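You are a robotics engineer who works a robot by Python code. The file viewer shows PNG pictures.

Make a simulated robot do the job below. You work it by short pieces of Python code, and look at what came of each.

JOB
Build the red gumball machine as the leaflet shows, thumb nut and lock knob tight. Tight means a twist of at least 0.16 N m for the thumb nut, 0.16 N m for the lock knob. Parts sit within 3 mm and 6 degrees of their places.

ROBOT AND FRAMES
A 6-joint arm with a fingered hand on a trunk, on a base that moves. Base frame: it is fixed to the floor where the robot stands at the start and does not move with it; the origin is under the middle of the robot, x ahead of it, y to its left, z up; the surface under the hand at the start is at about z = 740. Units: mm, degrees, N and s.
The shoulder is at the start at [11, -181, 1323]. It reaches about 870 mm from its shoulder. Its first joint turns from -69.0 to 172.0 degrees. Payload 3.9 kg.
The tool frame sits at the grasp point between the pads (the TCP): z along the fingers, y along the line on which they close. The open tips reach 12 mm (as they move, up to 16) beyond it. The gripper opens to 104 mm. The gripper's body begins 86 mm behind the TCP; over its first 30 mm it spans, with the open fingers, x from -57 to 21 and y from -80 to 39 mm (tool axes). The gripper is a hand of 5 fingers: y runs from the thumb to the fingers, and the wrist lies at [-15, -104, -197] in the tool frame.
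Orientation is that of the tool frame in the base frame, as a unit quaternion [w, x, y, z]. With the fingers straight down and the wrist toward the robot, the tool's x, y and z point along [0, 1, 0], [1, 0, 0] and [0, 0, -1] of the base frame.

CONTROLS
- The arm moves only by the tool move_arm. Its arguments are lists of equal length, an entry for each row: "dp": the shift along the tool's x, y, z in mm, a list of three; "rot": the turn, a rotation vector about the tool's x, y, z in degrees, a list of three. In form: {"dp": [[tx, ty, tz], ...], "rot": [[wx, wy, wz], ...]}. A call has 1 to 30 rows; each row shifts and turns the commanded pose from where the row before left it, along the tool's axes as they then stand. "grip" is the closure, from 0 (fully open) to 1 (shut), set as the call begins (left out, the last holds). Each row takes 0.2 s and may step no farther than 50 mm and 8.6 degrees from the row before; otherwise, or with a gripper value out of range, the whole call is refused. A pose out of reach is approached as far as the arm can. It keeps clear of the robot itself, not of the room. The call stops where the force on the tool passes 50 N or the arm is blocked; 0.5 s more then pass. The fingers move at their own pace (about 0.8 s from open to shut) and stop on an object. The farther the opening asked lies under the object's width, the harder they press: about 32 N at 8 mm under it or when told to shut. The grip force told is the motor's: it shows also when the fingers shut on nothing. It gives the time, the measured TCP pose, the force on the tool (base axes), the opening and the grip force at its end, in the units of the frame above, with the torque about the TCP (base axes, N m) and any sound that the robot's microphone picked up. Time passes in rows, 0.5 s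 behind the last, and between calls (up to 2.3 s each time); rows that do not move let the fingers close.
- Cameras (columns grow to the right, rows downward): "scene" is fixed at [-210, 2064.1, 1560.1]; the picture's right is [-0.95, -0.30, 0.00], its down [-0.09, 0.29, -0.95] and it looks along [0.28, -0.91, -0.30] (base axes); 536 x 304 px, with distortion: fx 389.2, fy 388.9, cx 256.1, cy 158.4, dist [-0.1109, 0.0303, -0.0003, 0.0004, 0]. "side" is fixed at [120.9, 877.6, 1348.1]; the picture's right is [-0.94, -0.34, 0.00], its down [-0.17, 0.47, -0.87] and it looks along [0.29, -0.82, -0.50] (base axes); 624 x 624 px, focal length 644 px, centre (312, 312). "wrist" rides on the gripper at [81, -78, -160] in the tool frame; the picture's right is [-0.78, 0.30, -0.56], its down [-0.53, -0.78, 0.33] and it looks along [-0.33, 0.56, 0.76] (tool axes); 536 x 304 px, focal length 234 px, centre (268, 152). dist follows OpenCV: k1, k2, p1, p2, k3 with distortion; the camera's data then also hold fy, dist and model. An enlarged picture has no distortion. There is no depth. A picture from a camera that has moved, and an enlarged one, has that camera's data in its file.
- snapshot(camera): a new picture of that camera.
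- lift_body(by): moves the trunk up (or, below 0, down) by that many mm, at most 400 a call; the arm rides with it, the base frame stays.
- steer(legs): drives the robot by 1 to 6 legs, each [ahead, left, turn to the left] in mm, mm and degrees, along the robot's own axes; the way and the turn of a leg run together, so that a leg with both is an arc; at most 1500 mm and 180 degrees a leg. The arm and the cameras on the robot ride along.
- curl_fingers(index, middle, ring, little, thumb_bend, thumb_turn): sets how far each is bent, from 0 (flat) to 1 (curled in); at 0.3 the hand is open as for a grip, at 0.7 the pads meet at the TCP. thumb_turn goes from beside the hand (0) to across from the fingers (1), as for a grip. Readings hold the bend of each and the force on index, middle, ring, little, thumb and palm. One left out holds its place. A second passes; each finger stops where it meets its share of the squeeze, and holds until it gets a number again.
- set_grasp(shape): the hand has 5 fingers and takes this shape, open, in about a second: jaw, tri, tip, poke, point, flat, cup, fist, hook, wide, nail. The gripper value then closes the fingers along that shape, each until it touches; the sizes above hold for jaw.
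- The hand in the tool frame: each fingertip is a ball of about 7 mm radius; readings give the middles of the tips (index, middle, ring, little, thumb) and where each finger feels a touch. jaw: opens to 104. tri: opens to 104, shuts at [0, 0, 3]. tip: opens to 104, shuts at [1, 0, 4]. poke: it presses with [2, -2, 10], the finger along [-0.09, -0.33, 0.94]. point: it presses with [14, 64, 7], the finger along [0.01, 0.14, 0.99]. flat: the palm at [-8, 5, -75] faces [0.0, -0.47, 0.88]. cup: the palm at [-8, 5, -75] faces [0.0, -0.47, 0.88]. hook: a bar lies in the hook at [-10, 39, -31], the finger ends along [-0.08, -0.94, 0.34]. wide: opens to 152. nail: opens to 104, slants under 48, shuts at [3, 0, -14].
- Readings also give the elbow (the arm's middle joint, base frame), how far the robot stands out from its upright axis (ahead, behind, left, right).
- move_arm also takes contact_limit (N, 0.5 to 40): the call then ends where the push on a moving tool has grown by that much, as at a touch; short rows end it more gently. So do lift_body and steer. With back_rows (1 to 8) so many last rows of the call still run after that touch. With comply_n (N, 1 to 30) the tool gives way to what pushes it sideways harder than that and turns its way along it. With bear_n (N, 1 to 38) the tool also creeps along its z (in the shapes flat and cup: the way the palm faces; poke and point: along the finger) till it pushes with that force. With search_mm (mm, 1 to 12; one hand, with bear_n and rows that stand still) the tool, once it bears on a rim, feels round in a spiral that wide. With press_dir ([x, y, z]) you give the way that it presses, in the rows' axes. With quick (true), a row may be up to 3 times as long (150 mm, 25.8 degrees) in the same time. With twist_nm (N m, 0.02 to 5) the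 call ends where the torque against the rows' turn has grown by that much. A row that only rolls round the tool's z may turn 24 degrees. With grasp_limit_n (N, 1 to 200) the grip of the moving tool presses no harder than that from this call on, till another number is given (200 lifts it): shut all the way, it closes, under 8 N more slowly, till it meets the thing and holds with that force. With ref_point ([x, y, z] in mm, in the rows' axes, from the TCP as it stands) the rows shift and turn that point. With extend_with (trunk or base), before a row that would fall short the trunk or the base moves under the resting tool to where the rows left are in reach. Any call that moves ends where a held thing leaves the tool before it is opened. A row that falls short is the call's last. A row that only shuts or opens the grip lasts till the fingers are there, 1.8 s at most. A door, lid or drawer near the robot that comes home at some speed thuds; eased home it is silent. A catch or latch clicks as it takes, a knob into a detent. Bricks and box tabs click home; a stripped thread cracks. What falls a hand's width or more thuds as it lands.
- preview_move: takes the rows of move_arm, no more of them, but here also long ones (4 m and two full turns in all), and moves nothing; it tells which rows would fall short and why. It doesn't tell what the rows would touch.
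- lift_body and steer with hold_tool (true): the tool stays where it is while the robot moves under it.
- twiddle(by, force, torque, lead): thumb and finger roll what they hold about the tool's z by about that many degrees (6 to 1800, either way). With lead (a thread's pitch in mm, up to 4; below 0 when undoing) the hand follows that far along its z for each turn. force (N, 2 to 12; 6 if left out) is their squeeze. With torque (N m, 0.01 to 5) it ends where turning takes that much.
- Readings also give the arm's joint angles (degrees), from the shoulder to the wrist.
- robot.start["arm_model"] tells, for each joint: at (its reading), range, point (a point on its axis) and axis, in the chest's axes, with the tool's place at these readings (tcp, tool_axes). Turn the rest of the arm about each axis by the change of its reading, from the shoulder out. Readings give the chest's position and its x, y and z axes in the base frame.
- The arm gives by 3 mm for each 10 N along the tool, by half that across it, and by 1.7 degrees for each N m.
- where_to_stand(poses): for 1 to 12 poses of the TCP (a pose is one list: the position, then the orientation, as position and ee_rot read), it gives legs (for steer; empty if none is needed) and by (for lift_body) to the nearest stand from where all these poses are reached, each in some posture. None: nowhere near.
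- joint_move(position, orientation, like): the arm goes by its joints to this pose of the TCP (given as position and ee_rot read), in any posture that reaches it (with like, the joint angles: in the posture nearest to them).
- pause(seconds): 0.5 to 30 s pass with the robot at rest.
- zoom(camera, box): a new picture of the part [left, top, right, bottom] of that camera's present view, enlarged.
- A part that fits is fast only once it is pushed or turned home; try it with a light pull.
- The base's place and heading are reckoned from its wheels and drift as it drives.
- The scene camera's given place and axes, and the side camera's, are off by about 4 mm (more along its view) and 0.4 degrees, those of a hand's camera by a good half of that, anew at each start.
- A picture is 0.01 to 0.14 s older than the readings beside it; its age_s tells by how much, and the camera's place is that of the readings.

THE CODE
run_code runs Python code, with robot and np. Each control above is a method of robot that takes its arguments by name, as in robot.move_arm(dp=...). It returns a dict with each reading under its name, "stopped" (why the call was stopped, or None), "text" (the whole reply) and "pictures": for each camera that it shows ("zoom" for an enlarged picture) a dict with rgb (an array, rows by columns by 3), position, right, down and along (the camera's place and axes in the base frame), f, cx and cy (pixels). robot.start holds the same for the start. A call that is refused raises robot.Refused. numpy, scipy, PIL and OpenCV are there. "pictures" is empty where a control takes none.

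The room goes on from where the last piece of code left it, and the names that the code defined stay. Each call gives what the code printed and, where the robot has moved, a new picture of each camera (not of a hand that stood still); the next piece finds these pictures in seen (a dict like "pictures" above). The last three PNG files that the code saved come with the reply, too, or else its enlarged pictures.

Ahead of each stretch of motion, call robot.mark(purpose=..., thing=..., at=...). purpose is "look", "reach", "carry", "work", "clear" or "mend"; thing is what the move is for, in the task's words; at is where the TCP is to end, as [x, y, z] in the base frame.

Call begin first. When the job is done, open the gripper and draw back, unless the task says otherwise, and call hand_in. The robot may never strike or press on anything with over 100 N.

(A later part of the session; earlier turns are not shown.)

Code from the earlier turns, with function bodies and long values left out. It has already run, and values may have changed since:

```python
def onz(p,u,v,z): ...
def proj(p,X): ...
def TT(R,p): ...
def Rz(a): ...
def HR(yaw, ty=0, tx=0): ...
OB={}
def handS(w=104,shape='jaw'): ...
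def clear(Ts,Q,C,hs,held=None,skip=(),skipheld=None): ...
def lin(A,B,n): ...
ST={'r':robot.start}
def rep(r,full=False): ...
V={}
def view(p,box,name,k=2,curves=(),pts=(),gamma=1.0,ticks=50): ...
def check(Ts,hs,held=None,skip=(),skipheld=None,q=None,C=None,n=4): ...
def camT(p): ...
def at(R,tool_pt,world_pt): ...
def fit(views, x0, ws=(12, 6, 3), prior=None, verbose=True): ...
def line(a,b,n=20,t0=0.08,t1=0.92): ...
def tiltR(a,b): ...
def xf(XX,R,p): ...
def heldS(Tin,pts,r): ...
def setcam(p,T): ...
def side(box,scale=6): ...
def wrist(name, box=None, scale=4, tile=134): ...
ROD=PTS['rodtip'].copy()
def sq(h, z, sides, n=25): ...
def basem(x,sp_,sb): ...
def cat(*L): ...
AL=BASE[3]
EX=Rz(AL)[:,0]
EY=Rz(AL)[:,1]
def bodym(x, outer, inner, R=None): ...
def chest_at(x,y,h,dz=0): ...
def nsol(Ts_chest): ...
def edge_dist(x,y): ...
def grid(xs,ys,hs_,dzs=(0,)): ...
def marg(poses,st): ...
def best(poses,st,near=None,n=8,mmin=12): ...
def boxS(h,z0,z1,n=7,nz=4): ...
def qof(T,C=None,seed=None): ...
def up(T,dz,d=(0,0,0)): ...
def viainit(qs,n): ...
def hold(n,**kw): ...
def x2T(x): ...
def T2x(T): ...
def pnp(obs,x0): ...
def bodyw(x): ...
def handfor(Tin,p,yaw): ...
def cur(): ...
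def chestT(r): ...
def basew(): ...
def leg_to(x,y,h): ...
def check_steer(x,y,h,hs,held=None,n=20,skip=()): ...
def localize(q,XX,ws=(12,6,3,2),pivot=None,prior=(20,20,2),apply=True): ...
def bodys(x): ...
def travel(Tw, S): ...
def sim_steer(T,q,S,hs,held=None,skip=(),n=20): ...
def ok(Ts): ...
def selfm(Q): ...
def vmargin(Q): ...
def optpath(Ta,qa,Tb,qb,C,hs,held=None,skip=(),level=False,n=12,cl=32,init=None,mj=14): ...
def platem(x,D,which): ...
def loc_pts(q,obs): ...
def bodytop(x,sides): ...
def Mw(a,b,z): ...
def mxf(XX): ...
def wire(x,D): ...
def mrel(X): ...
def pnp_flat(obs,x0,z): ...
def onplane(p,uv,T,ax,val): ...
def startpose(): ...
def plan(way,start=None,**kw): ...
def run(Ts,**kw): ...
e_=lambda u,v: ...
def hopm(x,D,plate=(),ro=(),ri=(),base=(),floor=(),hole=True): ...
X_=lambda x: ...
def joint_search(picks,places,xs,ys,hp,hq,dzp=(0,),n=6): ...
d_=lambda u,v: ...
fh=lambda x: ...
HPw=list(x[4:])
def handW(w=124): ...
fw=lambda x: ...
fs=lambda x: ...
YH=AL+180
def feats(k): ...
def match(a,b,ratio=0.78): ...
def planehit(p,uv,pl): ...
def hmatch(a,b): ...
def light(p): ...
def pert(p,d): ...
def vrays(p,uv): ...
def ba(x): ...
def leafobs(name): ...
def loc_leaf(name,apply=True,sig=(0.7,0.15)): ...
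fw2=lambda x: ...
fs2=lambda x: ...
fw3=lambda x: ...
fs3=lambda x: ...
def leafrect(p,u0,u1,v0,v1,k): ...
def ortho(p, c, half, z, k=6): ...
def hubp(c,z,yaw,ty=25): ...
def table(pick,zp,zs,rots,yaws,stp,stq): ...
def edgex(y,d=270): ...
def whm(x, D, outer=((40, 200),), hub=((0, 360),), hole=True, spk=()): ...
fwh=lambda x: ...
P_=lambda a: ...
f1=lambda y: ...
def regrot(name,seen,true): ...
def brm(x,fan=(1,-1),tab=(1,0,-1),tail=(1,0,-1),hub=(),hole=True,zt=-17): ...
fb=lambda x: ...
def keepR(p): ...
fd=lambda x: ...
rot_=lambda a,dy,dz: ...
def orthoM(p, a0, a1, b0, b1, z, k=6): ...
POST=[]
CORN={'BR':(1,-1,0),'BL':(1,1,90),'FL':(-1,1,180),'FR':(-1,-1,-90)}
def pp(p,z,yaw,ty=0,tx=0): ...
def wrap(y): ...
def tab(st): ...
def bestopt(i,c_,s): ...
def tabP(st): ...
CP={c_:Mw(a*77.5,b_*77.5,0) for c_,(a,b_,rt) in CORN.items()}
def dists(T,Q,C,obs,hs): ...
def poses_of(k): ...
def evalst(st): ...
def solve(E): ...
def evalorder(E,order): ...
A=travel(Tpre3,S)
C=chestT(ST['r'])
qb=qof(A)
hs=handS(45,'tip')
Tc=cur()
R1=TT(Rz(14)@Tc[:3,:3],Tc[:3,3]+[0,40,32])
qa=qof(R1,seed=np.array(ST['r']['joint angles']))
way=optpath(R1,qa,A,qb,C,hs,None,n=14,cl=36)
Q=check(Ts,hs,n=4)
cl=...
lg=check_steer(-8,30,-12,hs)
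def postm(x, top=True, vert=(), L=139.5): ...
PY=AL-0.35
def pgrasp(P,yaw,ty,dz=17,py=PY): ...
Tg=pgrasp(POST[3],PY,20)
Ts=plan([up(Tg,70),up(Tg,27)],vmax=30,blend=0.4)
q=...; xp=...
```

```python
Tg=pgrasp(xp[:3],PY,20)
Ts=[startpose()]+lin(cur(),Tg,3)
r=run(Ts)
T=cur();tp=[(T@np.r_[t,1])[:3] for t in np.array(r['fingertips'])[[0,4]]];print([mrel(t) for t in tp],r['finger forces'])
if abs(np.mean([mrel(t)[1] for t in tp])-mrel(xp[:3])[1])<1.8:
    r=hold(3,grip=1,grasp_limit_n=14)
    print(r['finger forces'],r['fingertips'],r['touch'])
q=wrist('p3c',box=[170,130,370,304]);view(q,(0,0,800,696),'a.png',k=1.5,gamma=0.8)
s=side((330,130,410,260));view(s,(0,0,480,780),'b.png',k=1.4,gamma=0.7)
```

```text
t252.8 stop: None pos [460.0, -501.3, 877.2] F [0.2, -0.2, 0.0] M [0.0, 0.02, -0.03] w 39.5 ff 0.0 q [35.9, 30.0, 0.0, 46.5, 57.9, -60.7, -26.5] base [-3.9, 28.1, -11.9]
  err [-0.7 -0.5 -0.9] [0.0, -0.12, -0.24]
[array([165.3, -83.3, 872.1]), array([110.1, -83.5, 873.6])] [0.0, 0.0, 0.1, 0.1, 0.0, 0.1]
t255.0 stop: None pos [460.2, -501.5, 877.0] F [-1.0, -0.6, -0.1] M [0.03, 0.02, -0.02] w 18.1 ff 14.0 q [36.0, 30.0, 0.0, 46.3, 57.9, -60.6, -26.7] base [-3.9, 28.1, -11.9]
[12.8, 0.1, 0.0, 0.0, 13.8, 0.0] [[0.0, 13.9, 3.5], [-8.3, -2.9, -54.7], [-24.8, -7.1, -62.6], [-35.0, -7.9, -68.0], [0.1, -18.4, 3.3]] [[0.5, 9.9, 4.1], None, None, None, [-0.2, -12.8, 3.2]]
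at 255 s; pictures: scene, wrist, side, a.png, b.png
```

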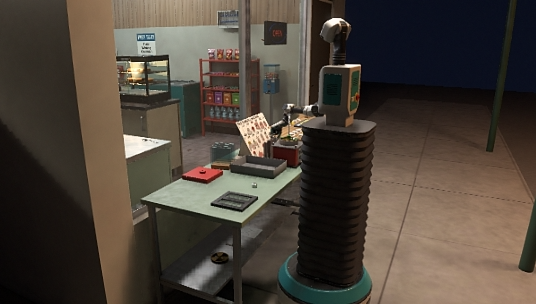

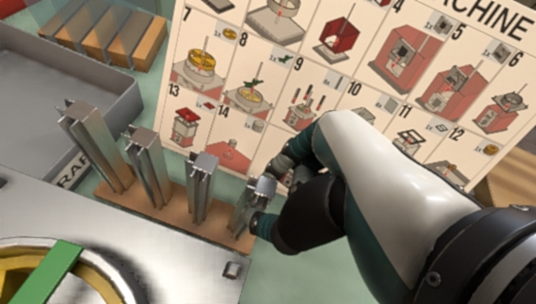

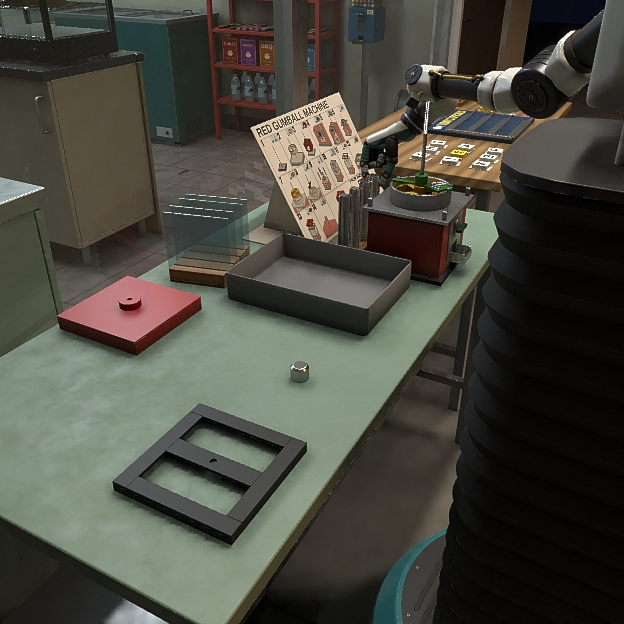

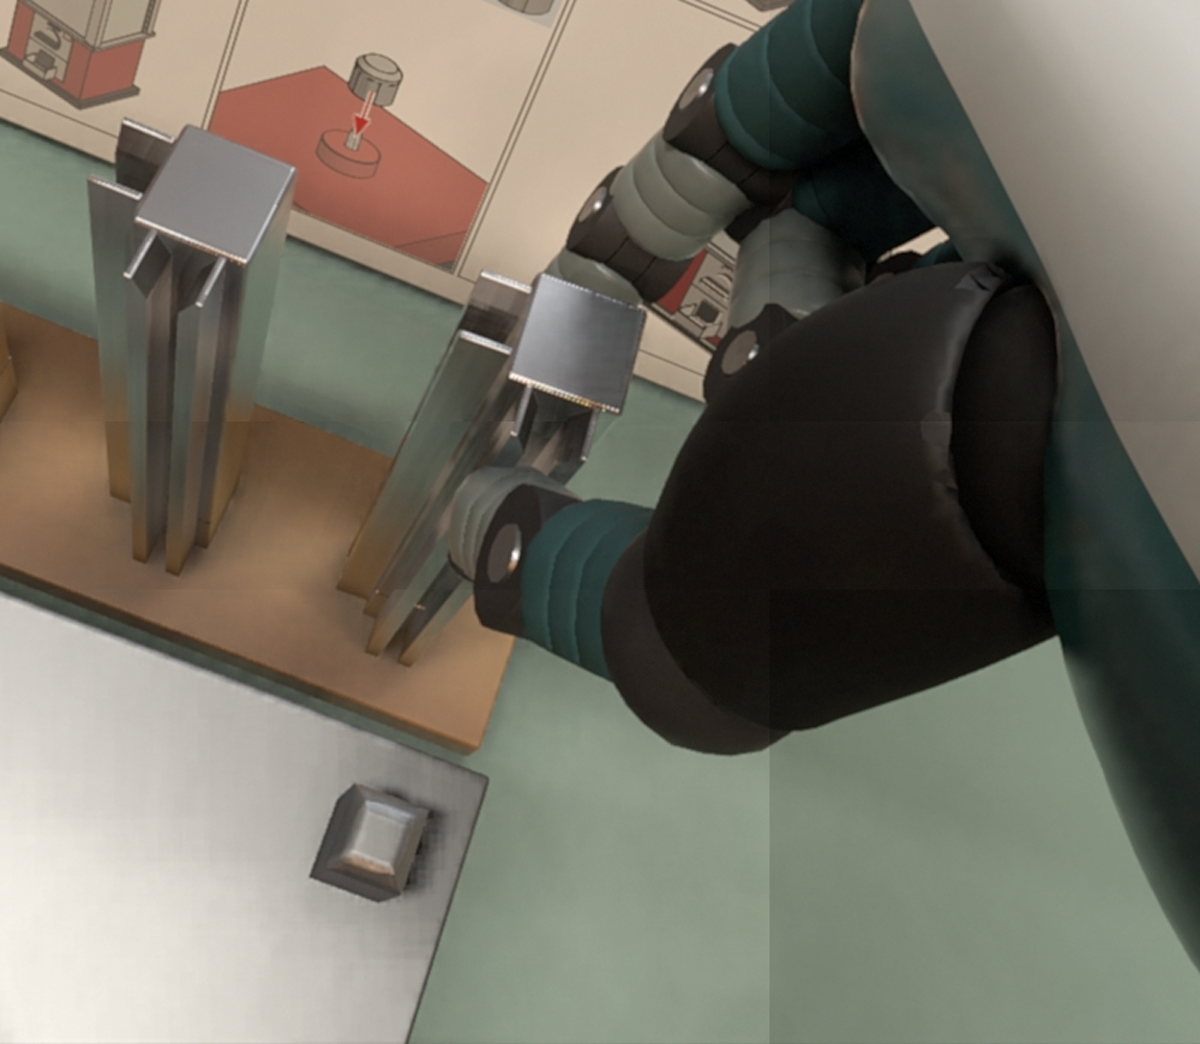

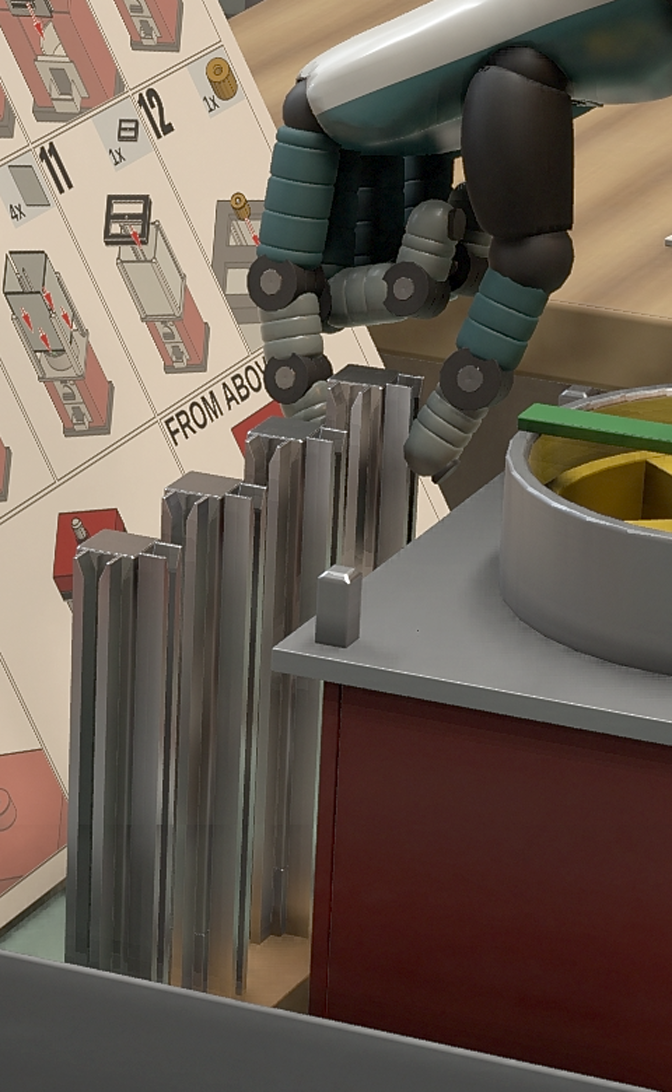

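```python
q=V['p3c']
xp=fit([(q,lambda x:postm(x))],xp,ws=(10,6,3),prior=[3,3,0.3,2,0.1,0.1])
Tp=x2T(xp)
print([onplane(q,(u/1.5,v/1.5),Tp,2,-139.5).round(1).tolist() for u,v in [(374,654),(405,665),(338,588),(368,614)]])
Tin=np.linalg.inv(q['T'])@Tp
ppts=np.array([[-3,3,z] for z in np.linspace(-5,-130,10)]);HS=handS(18,'tip')
def postpath(i,c_,vias=(),zb=907,lift=28,cl=24,n=12):
    held=heldS(Tin,ppts,15);OB.pop('post%d'%i,None)
    Ta=up(cur(),lift);C=chestT(ST['r']);qa=qof(Ta,seed=np.array(ST['r']['joint angles']))
    Tb=handfor(Tin,[*CP[c_][:2],zb+139.5],AL+CORN[c_][2]);qb=qof(Tb)
    qs=[qa]+[qof(handfor(Tin,Mw(a,b_,z+139.5),AL+yw)) for a,b_,z,yw in vias]+[qb]
    way=optpath(Ta,qa,Tb,qb,C,HS,held,level=True,n=n,cl=cl,init=viainit(qs,n),mj=10)
    Ts=plan(way,start=Ta,vmax=32,wmax=7.5)
    Q=check(Ts,HS,held,q=qa,n=5)
    print([np.r_[mrel((T@Tin@np.r_[0,0,-139.5,1])[:3])].round().tolist() for T in Ts[::2]],vmargin(Q).round()[::2])
    return Ta,Ts
Ta,Ts=postpath(3,'FR',[(125,-110,880,-15),(20,-115,915,-55)])
```

```text
fit [462.36, -498.01, 893.53, -5.66, -0.0, -0.0] sd [0.34, 0.14, 0.69, 0.44, 0.07, 0.07] n 38 med 0.16 inl 0.82
[[-13.9, 3.4, -139.5], [-14.1, -3.3, -139.5], [-3.9, 14.8, -139.5], [-6.9, 7.2, -139.5]]
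rows 14 ikerr 0.0 margin 11 maxstep 14 min|q6| 58 qend [ -13.   39.  130.   -3. -104.  109.] [(3.5, 'p:peg2', 14), (11.2, 'p:dring', 14), (21.0, 'p:deck', 14), (22.2, 'p:dring2', 11), (23.5, 'p:holder', 0)]
[[139.0, -84.0, 782.0], [128.0, -107.0, 806.0], [105.0, -129.0, 835.0], [74.0, -137.0, 861.0], [40.0, -136.0, 882.0], [5.0, -127.0, 897.0], [-39.0, -103.0, 907.0], [-78.0, -78.0, 907.0]] [51. 54. 57. 50. 39. 29. 19. 11.]
at 255 s; pictures: none, as the robot has not moved
```

```python
Tin=np.linalg.inv(q['T'])@x2T([463.1,-497.9,891.3,-6.5,0,0])
Ta,Ts=postpath(3,'FR',[(125,-110,880,-15),(20,-115,915,-55)],zb=908)
robot.mark(purpose='carry',thing='post',at=[float(v) for v in handfor(Tin,[*CP['FR'][:2],1019.5],AL-90)[:3,3]])
Tc=cur();Tall=[startpose(),up(Tc,3),up(Tc,9),up(Tc,18)]+Ts
if ok(Tall):
    r=run(Tall);print(r['finger forces'],r['fingertips'],r['touch'])
    q=wrist('p3d');x0=T2x(q['T']@Tin);print(x0.round(2).tolist())
    view(q,(750,600,1250,1100),'a.png',k=2.4,gamma=0.8)
    s=side((440,100,510,215));V['p3ds']=s;view(s,(0,0,420,690),'b.png',k=1.8,gamma=0.7)
```

```text
rows 14 ikerr 0.0 margin 11 maxstep 13 min|q6| 58 qend [ -14.   41.  131.   -1. -104.  110.] [(4.5, 'p:peg2', 14), (11.3, 'p:dring', 14), (21.3, 'p:holder', 0), (21.7, 'p:deck', 4), (22.0, 'p:dring2', 11)]
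[[140.0, -83.0, 780.0], [130.0, -104.0, 802.0], [111.0, -125.0, 830.0], [82.0, -134.0, 856.0], [48.0, -135.0, 878.0], [9.0, -128.0, 896.0], [-39.0, -103.0, 907.0], [-78.0, -78.0, 908.0]] [51. 54. 57. 51. 40. 30. 19. 11.]
t259.3 stop: None pos [246.8, -458.6, 1038.6] F [-0.1, 0.1, -0.5] M [0.0, -0.02, 0.01] w 17.2 ff 13.9 q [-13.1, 40.3, 0.0, 132.1, -1.3, -105.1, 108.8] base [-3.9, 28.1, -11.9]
  err [-0.3  1.5  5.6] [0.2, 0.1, 0.39]
[13.0, 0.1, 0.0, 0.0, 13.9, 0.0] [[1.3, 14.9, 5.0], [-8.7, -2.3, -59.2], [-24.9, -5.1, -65.9], [-37.0, -5.4, -70.3], [0.1, -17.0, 3.2]] [[0.9, 9.9, 4.6], None, None, None, [-0.4, -13.0, 3.3]]
[248.51, -460.49, 1053.13, -97.57, 0.2, 0.1]
at 259 s; pictures: scene, wrist, side, a.png, b.png
```

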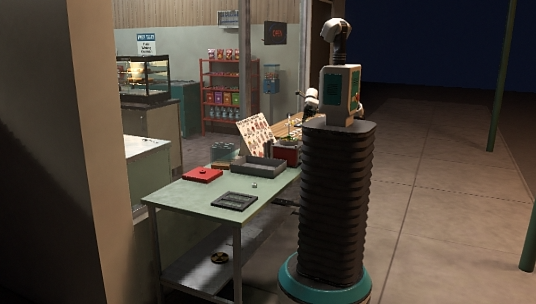

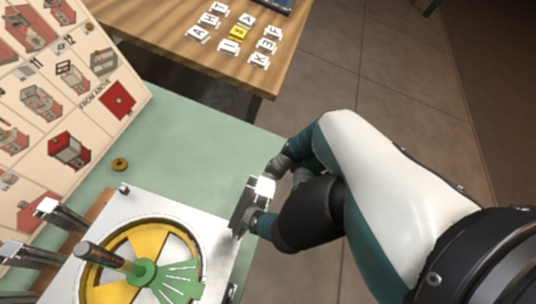

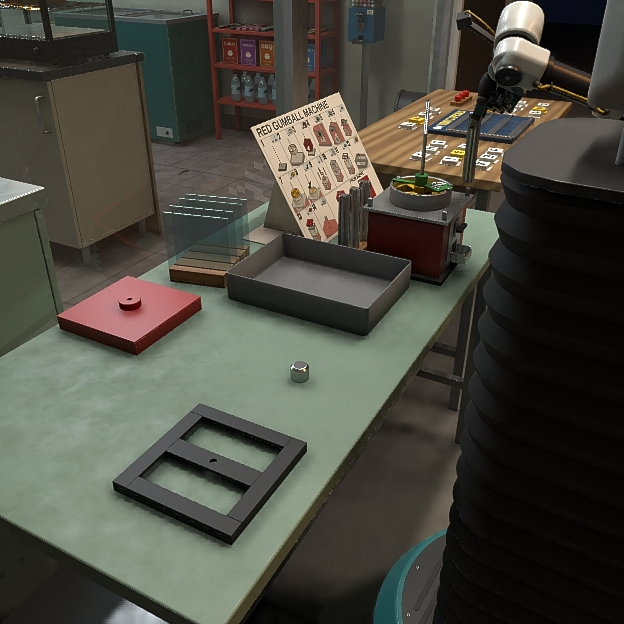

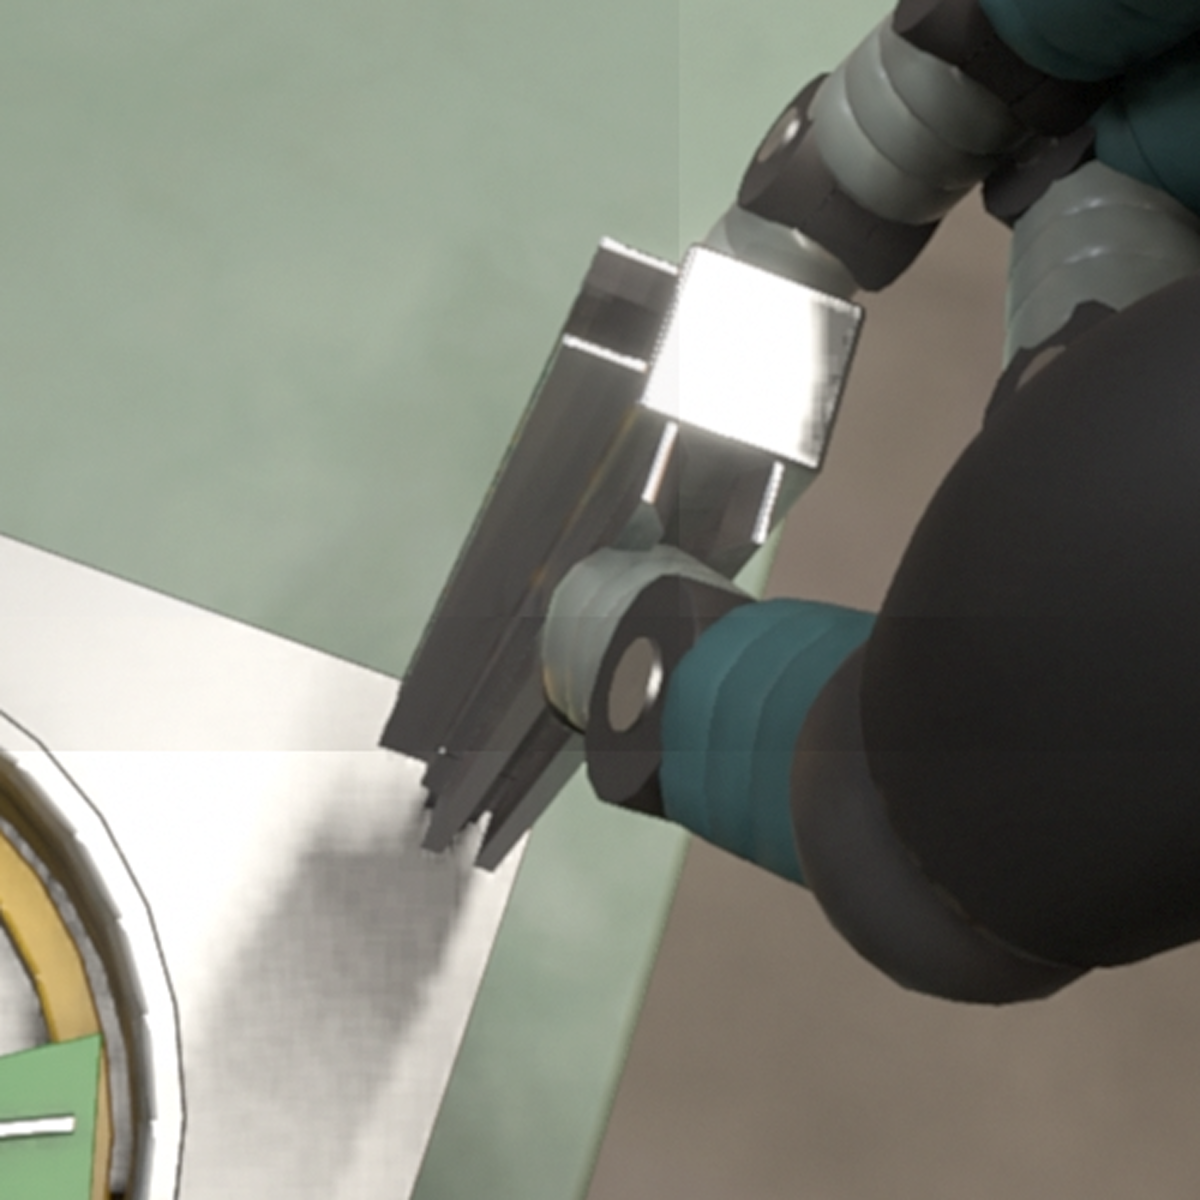

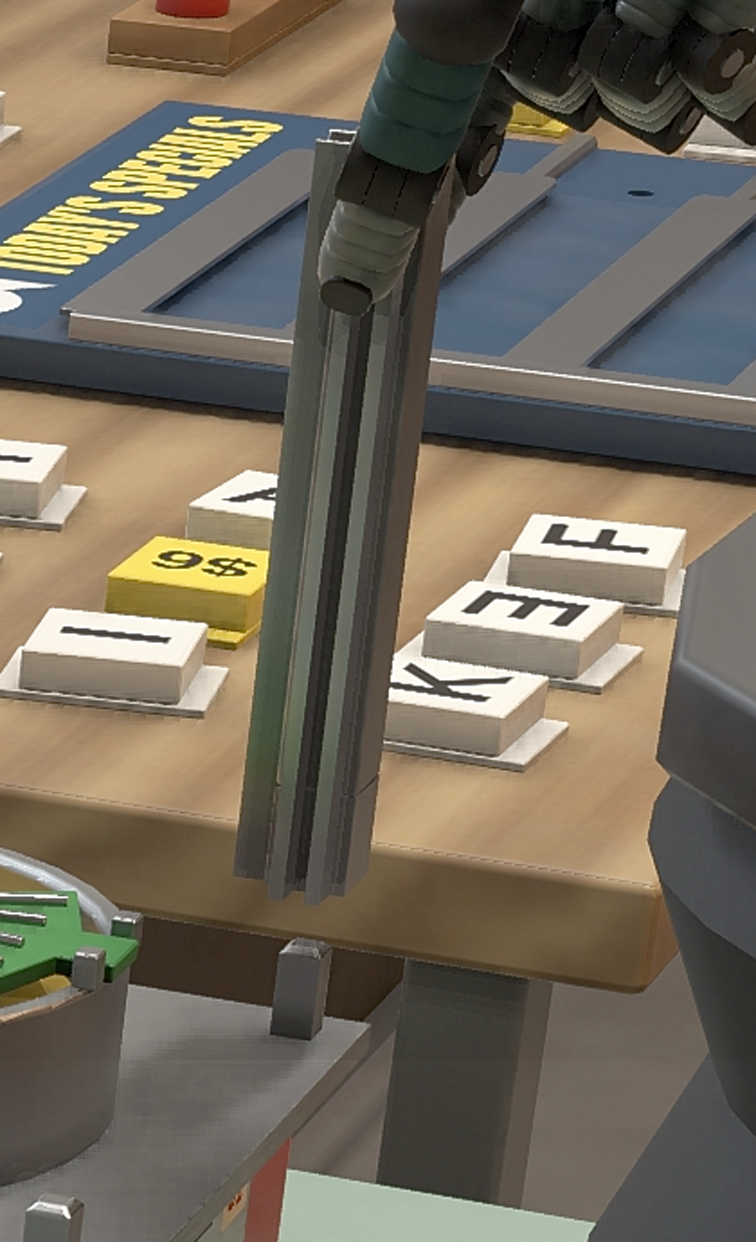

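```python
DK=np.array([336.1,-396.2,880.6,YH,0,0])
def regdeck(name,plate,ro=(),show=None):
    q=V[name];f=lambda x:hopm(x,HPw,plate=plate,ro=ro,hole=False)
    x=fit([(q,f)],DK,ws=(10,5,3),prior=[3,3,0.3,1,0.05,0.05]);D=x2T(DK)@np.linalg.inv(x2T(x))
    if show: view(q,(0,0,2144,1216),show,k=0.6,pts=f(x)[0])
    return setcam(light(q),D@camT(q)),D
# peg place in the deck frame, from two close views
for k,uv,pl in [('p3c',(375/1.5,835/1.5),[('F',(20,80)),('L',(-85,-50))]),('br10',None,None)]:
    if uv: 
        qd,_=regdeck(k,pl);print('peg top',(np.linalg.inv(x2T(DK))@np.r_[onz(qd,*uv,880.6+18),1]).round(1),(np.linalg.inv(x2T(DK))@np.r_[onz(qd,311/1.5,877/1.5,880.6),1]).round(1),(np.linalg.inv(x2T(DK))@np.r_[onz(qd,382/1.5,901/1.5,880.6),1]).round(1))
qd,D=regdeck('p3d',[('L',(-70,60)),('F',(-20,70)),('B',(10,55))],ro=[(30,130)],show='a.png')
W=lambda u,v:(750+u/2.4,600+v/2.4);L_=-139.5
ow=[(qd,[7.5,7.5,0],W(693,246)),(qd,[7.5,-7.5,0],W(863,309)),(qd,[-7.5,-7.5,0],W(818,467)),(qd,[-7.5,7.5,0],W(642,403)),(qd,[-14.7,3.6,L_],W(431,851)),(qd,[-14.7,-3.6,L_],W(484,867)),(qd,[-5.2,14.7,L_],W(380,745))]
s=V['p3ds'];Sx=lambda u,v:(u/1.8,v/1.8)
pegw=x2T(DK)@np.r_[77.5,77.5,0,1];Tpg=TT(Rz(AL),pegw[:3])
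du=np.mean([np.array(Sx(*uv))-proj(s,(Tpg@np.r_[X,1])[:3]) for X,uv in [([4.1,4.1,0],(271,1034)),([-4.1,4.1,0],(311,1039)),([-4.1,-4.1,0],(323,1027))]],0);print(du)
s2=light(s);s2['cx']+=du[0];s2['cy']+=du[1]
os_=[(s2,X,Sx(*uv)) for X,uv in [([-14.7,3.6,L_],(277,901)),([-14.7,-3.6,L_],(314,905)),([-5.2,14.7,L_],(233,877)),([-7.6,-7.6,L_],(345,897)),([7.6,-7.6,L_],(368,872)),([-5.2,14.7,0],(316,141))]]
for o in (ow,ow+os_):
    xp=pnp(o,x0);print('foot-peg',np.linalg.inv(Tpg)@x2T(xp)@np.r_[0,0,L_,1])
```

```text
fit [335.94, -397.41, 880.6, 172.07, 0.0, 0.0] sd [0.15, 0.16, 0.21, 0.13, 0.04, 0.04] n 42 med 0.20 inl 0.98
peg top [-77.7  77.5  18.    1. ] [-73.7  74.2   0.    1. ] [-73.9  82.4   0.    1. ]
fit [335.52, -395.44, 882.83, 172.27, 0.01, -0.25] sd [0.05, 0.06, 0.17, 0.05, 0.03, 0.12] n 105 med 0.10 inl 0.96
[ 3.9 -3.5]
pnp [249.23, -462.03, 1049.34, -98.06, 0.03, 0.67] 1.3
foot-peg [-1.   0.1 29.2  1. ]
pnp [249.51, -461.39, 1050.74, -97.88, -0.11, 0.59] 1.9
foot-peg [-0.6  0.5 30.7  1. ]
at 259 s; pictures: a.png
```

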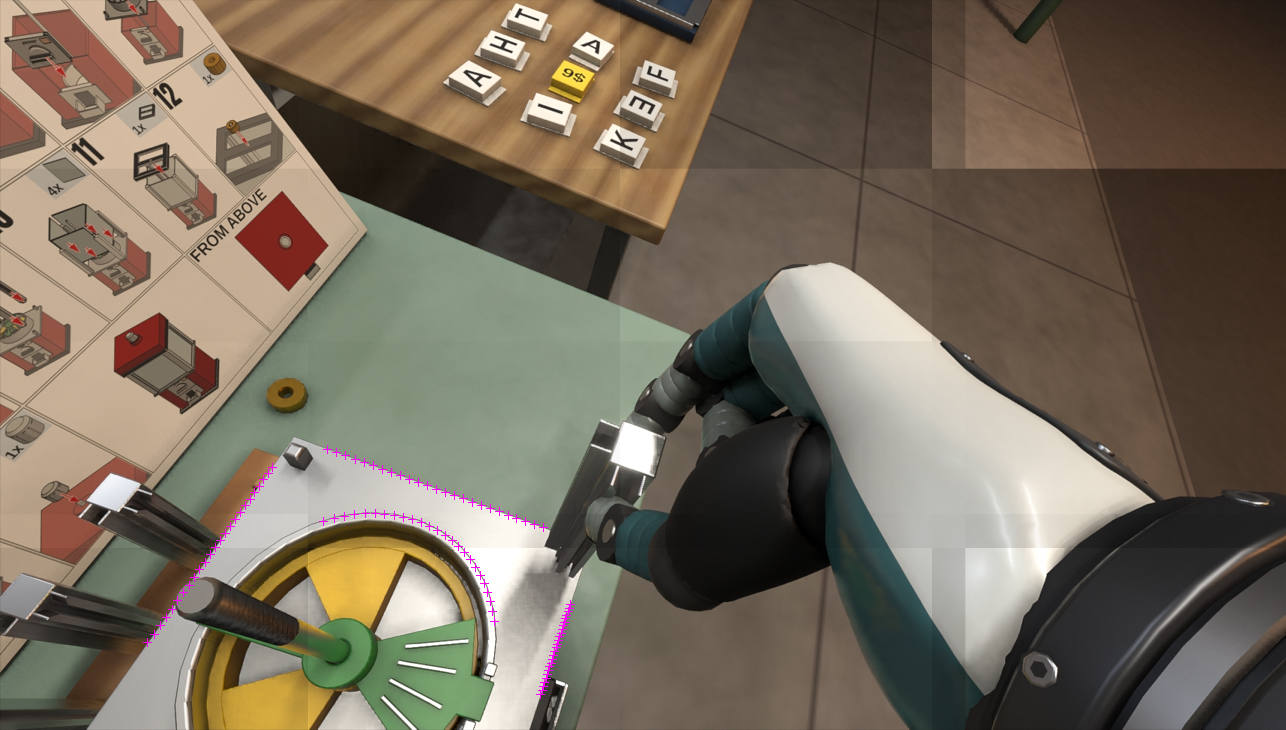

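```python
def lower(dxy,dist,limit=3.5,step=4.5,dyaw=0,piv=None):
    Tc=cur();T1=Tc.copy()
    if dyaw: T1=at(Rz(dyaw)@Tc[:3,:3],Tin[:3,3],(Tc@Tin)[:3,3])
    T1[:3,3]+=np.r_[dxy[0]*EX+dxy[1]*EY];n=int(np.ceil(dist/step))
    Ts=[startpose()]+[up(T1,-d) for d in np.linspace(0,dist,n+1)[1:]]
    r=run(Ts,contact_limit=limit);print('went down %.1f'%(Tc[2,3]-cur()[2,3]),r['finger forces']);return r
r=lower((0.7,-0.4),34)
s=side((440,100,510,215));view(s,(0,0,420,690),'b.png',k=1.8,gamma=0.7)
```

```text
t260.9 stop: stopped in row 6: the force on the tool changed by as much as was asked; the commanded pose now lies on the row's line, as far along as the tool got pos [247.3, -460.7, 1024.6] F [0.3, -0.5, 0.0] M [-0.02, -0.01, 0.0] w 18.1 ff 13.5 q [-13.6, 38.1, 0.0, 130.2, -3.4, -102.8, 107.6] base [-3.9, 28.1, -11.9]
  err [-0.1 -1.  19.8] [0.02, 0.03, 0.0]
went down 14.2 [13.3, 0.0, 0.1, 0.0, 14.4, 0.0]
at 261 s; pictures: scene, wrist, side, b.png
```

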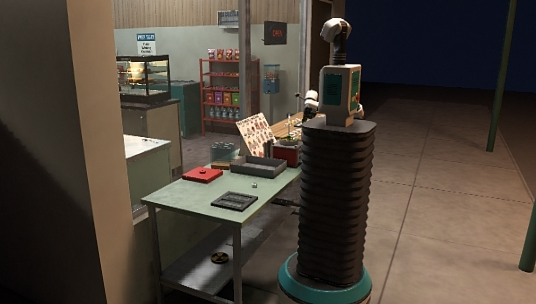

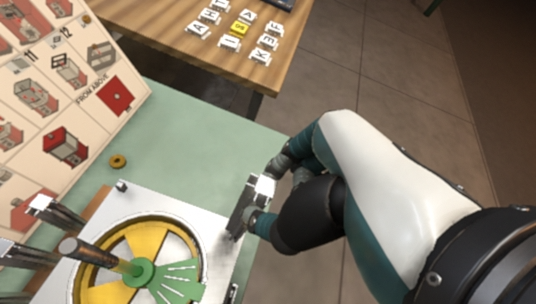

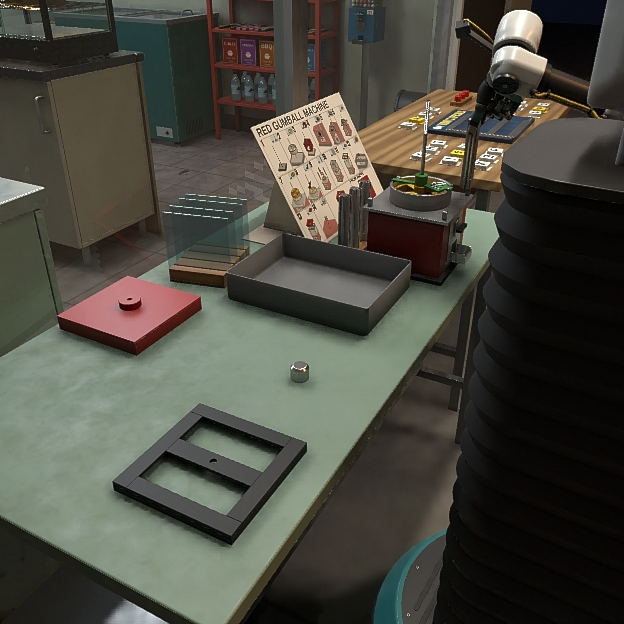

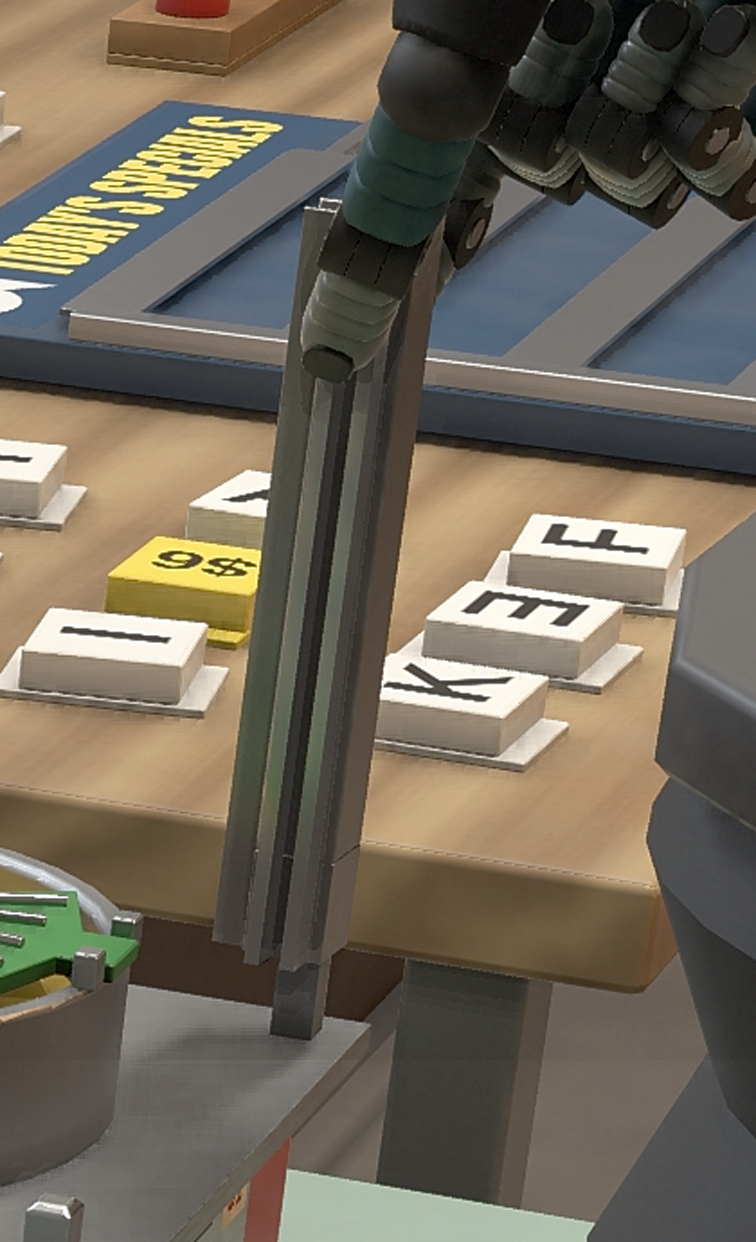

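```python
q=wrist('p3e');view(q,(750,600,1250,1100),'a.png',k=2.4,gamma=0.6)
s=side((455,178,485,208));V['p3es']=s;view(s,(0,0,180,180),'b.png',k=6,gamma=0.6)
print(ST['r']['fingertips'],ST['r']['touch'])
```

```text
[[1.3, 14.9, 5.0], [-8.7, -2.3, -59.2], [-25.6, -4.6, -64.9], [-37.0, -5.4, -70.3], [1.5, -17.3, 1.2]] [[0.8, 9.9, 4.3], None, None, None, [1.3, -12.9, 3.3]]
at 261 s; pictures: a.png, b.png
```

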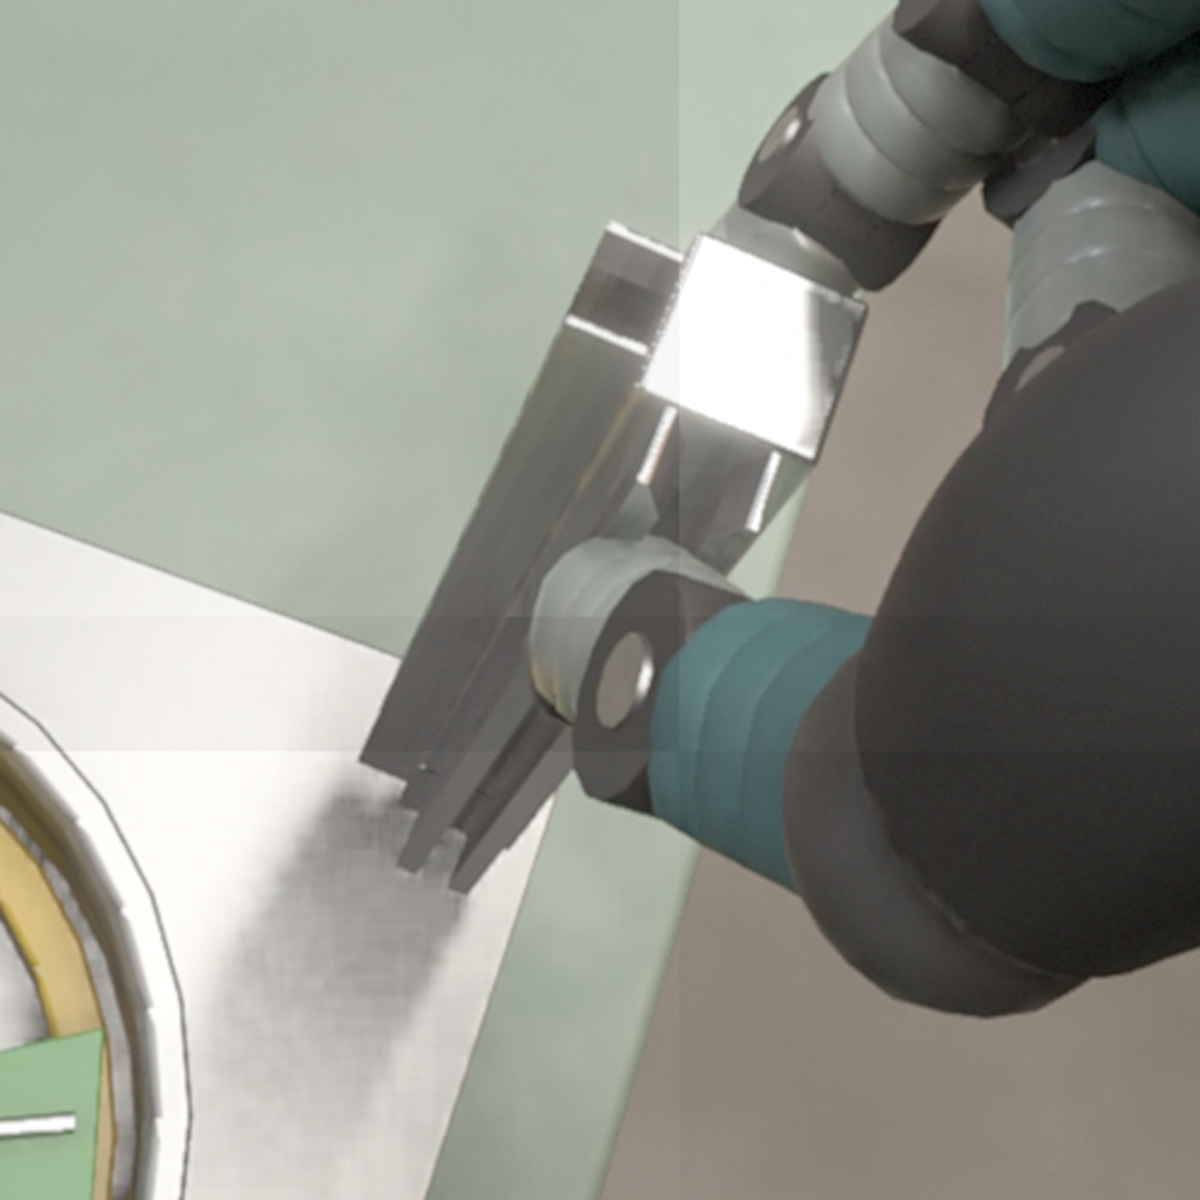

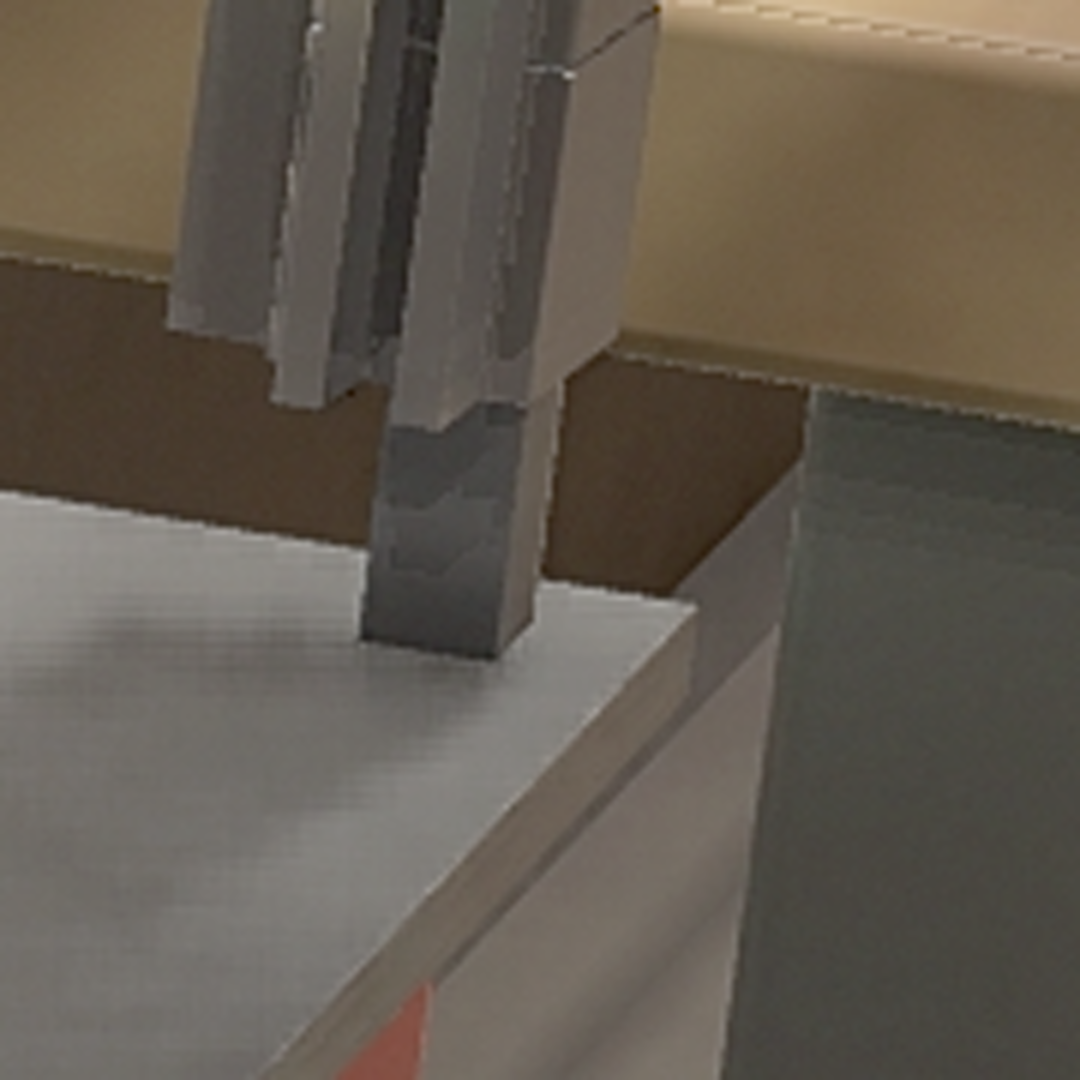

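```python
HPw[0]=90.0
qd,D=regdeck('p3e',[('L',(-70,60)),('F',(-20,70)),('B',(10,55))],ro=[])
pegw=x2T(DK)@np.r_[78,78,0,1];Tpg=TT(Rz(AL),pegw[:3])
ow=[(qd,[7.5,7.5,0],W(700,233)),(qd,[7.5,-7.5,0],W(868,305)),(qd,[-7.5,-7.5,0],W(815,459)),(qd,[-7.5,7.5,0],W(640,386)),(qd,[-14.7,3.6,L_],W(406,869)),(qd,[-14.7,-3.6,L_],W(458,890)),(qd,[-5.2,14.7,L_],W(359,761))]
s=V['p3es'];Sx=lambda u,v:(u/6,v/6)
du=np.array([np.array(Sx(*uv))-proj(s,(Tpg@np.r_[X,1])[:3]) for X,uv in [([4.2,4.2,0],(360,640)),([-4.2,4.2,0],(497,658)),([-4.2,-4.2,0],(534,618)),([-12,-12,0],(695,603))]]);print(du.round(1));du=du.mean(0)
s2=light(s);s2['cx']+=du[0];s2['cy']+=du[1]
os_=[(s2,X,Sx(*uv)) for X,uv in [([-14.7,3.6,L_],(298,405)),([-14.7,-3.6,L_],(414,428)),([-5.2,14.7,L_],(167,326)),([-7.6,-7.6,L_],(527,404)),([7.6,-7.6,L_],(618,340))]]
for o in (ow,ow+os_):
    xp=pnp(o,x0);print('foot-peg',np.linalg.inv(Tpg)@x2T(xp)@np.r_[0,0,L_,1],'top-peg',np.linalg.inv(Tpg)@np.r_[xp[:3],1])
# the earlier hover, with the corrected deck size
qd,D=regdeck('p3d',[('L',(-70,60)),('F',(-20,70)),('B',(10,55))],ro=[])
ow=[(qd,[7.5,7.5,0],W(693,246)),(qd,[7.5,-7.5,0],W(863,309)),(qd,[-7.5,-7.5,0],W(818,467)),(qd,[-7.5,7.5,0],W(642,403)),(qd,[-14.7,3.6,L_],W(431,851)),(qd,[-14.7,-3.6,L_],W(484,867)),(qd,[-5.2,14.7,L_],W(380,745))]
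xp0=pnp(ow,x0);print('foot-peg',np.linalg.inv(Tpg)@x2T(xp0)@np.r_[0,0,L_,1])
```

```text
fit [336.24, -395.94, 880.29, 172.2, 0.0, -0.0] sd [0.05, 0.06, 0.14, 0.06, 0.03, 0.03] n 76 med 0.03 inl 1.00
[[ 2.3 -2.6]
 [ 1.7 -3.4]
 [ 1.2 -2.9]
 [ 0.1 -2.3]]
pnp [248.83, -463.06, 1039.51, -100.92, 1.57, -0.29] 0.9
foot-peg [ 1.   3.6 19.5  1. ] top-peg [  0.8  -0.3 158.9   1. ]
pnp [248.51, -463.8, 1037.88, -101.01, 1.76, -0.47] 1.3
foot-peg [ 1.1  3.3 17.9  1. ] top-peg [  0.6  -1.1 157.3   1. ]
fit [336.02, -395.44, 880.66, 172.22, -0.0, -0.0] sd [0.05, 0.06, 0.12, 0.06, 0.03, 0.04] n 80 med 0.02 inl 0.97
pnp [248.05, -462.11, 1051.12, -98.02, 0.03, 0.42] 1.3
foot-peg [-1.1  0.5 31.   1. ]
at 261 s; pictures: none, as the robot has not moved
```

```python
qd,D=regdeck('p3e',[('L',(-70,60)),('F',(-20,70)),('B',(10,55))],ro=[])
# post pose (deck-registered frame) -> hand frame
Tin=np.linalg.inv(D@V['p3e']['T'])@x2T(xp);Dk=D.copy()
def aim(c_,h,D):
    a,b_,rt=CORN[c_];return np.linalg.inv(D)@handfor(Tin,(x2T(DK)@np.r_[-a*78,-b_*78,h+139.5,1])[:3],AL+rt)
robot.mark(purpose='mend',thing='post',at=[float(v) for v in aim('FR',0,Dk)[:3,3]])
Tc=cur();T1=aim('FR',21.5,Dk)
Ts=[Tc,up(Tc,2.5),lin(up(Tc,3.5),T1,2)[0],T1,up(T1,-1)]
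r=run(Ts)
q=wrist('p3f');view(q,(750,600,1250,1100),'a.png',k=2.4,gamma=0.6)
s=side((455,178,485,208));V['p3fs']=s;view(s,(0,0,180,180),'b.png',k=6,gamma=0.6)
print(ST['r']['fingertips'],ST['r']['touch'])
```

```text
fit [336.24, -395.94, 880.29, 172.2, 0.0, -0.0] sd [0.05, 0.06, 0.14, 0.06, 0.03, 0.03] n 76 med 0.03 inl 1.00
t262.7 stop: None pos [247.2, -460.9, 1025.3] F [0.2, 0.9, -1.2] M [0.02, 0.02, 0.0] w 18.1 ff 14.5 q [-14.9, 38.4, 0.0, 130.6, -4.8, -100.6, 105.6] base [-3.9, 28.1, -11.9]
  err [ 0.9 -0.4 -1.6] [0.06, -0.03, -0.36]
[[1.3, 14.9, 5.0], [-8.7, -2.3, -59.2], [-25.6, -4.6, -64.9], [-37.0, -5.4, -70.3], [0.7, -17.2, 1.8]] [[1.0, 11.0, 4.4], None, None, None, [1.0, -11.6, 3.4]]
at 263 s; pictures: scene, wrist, side, a.png, b.png
```

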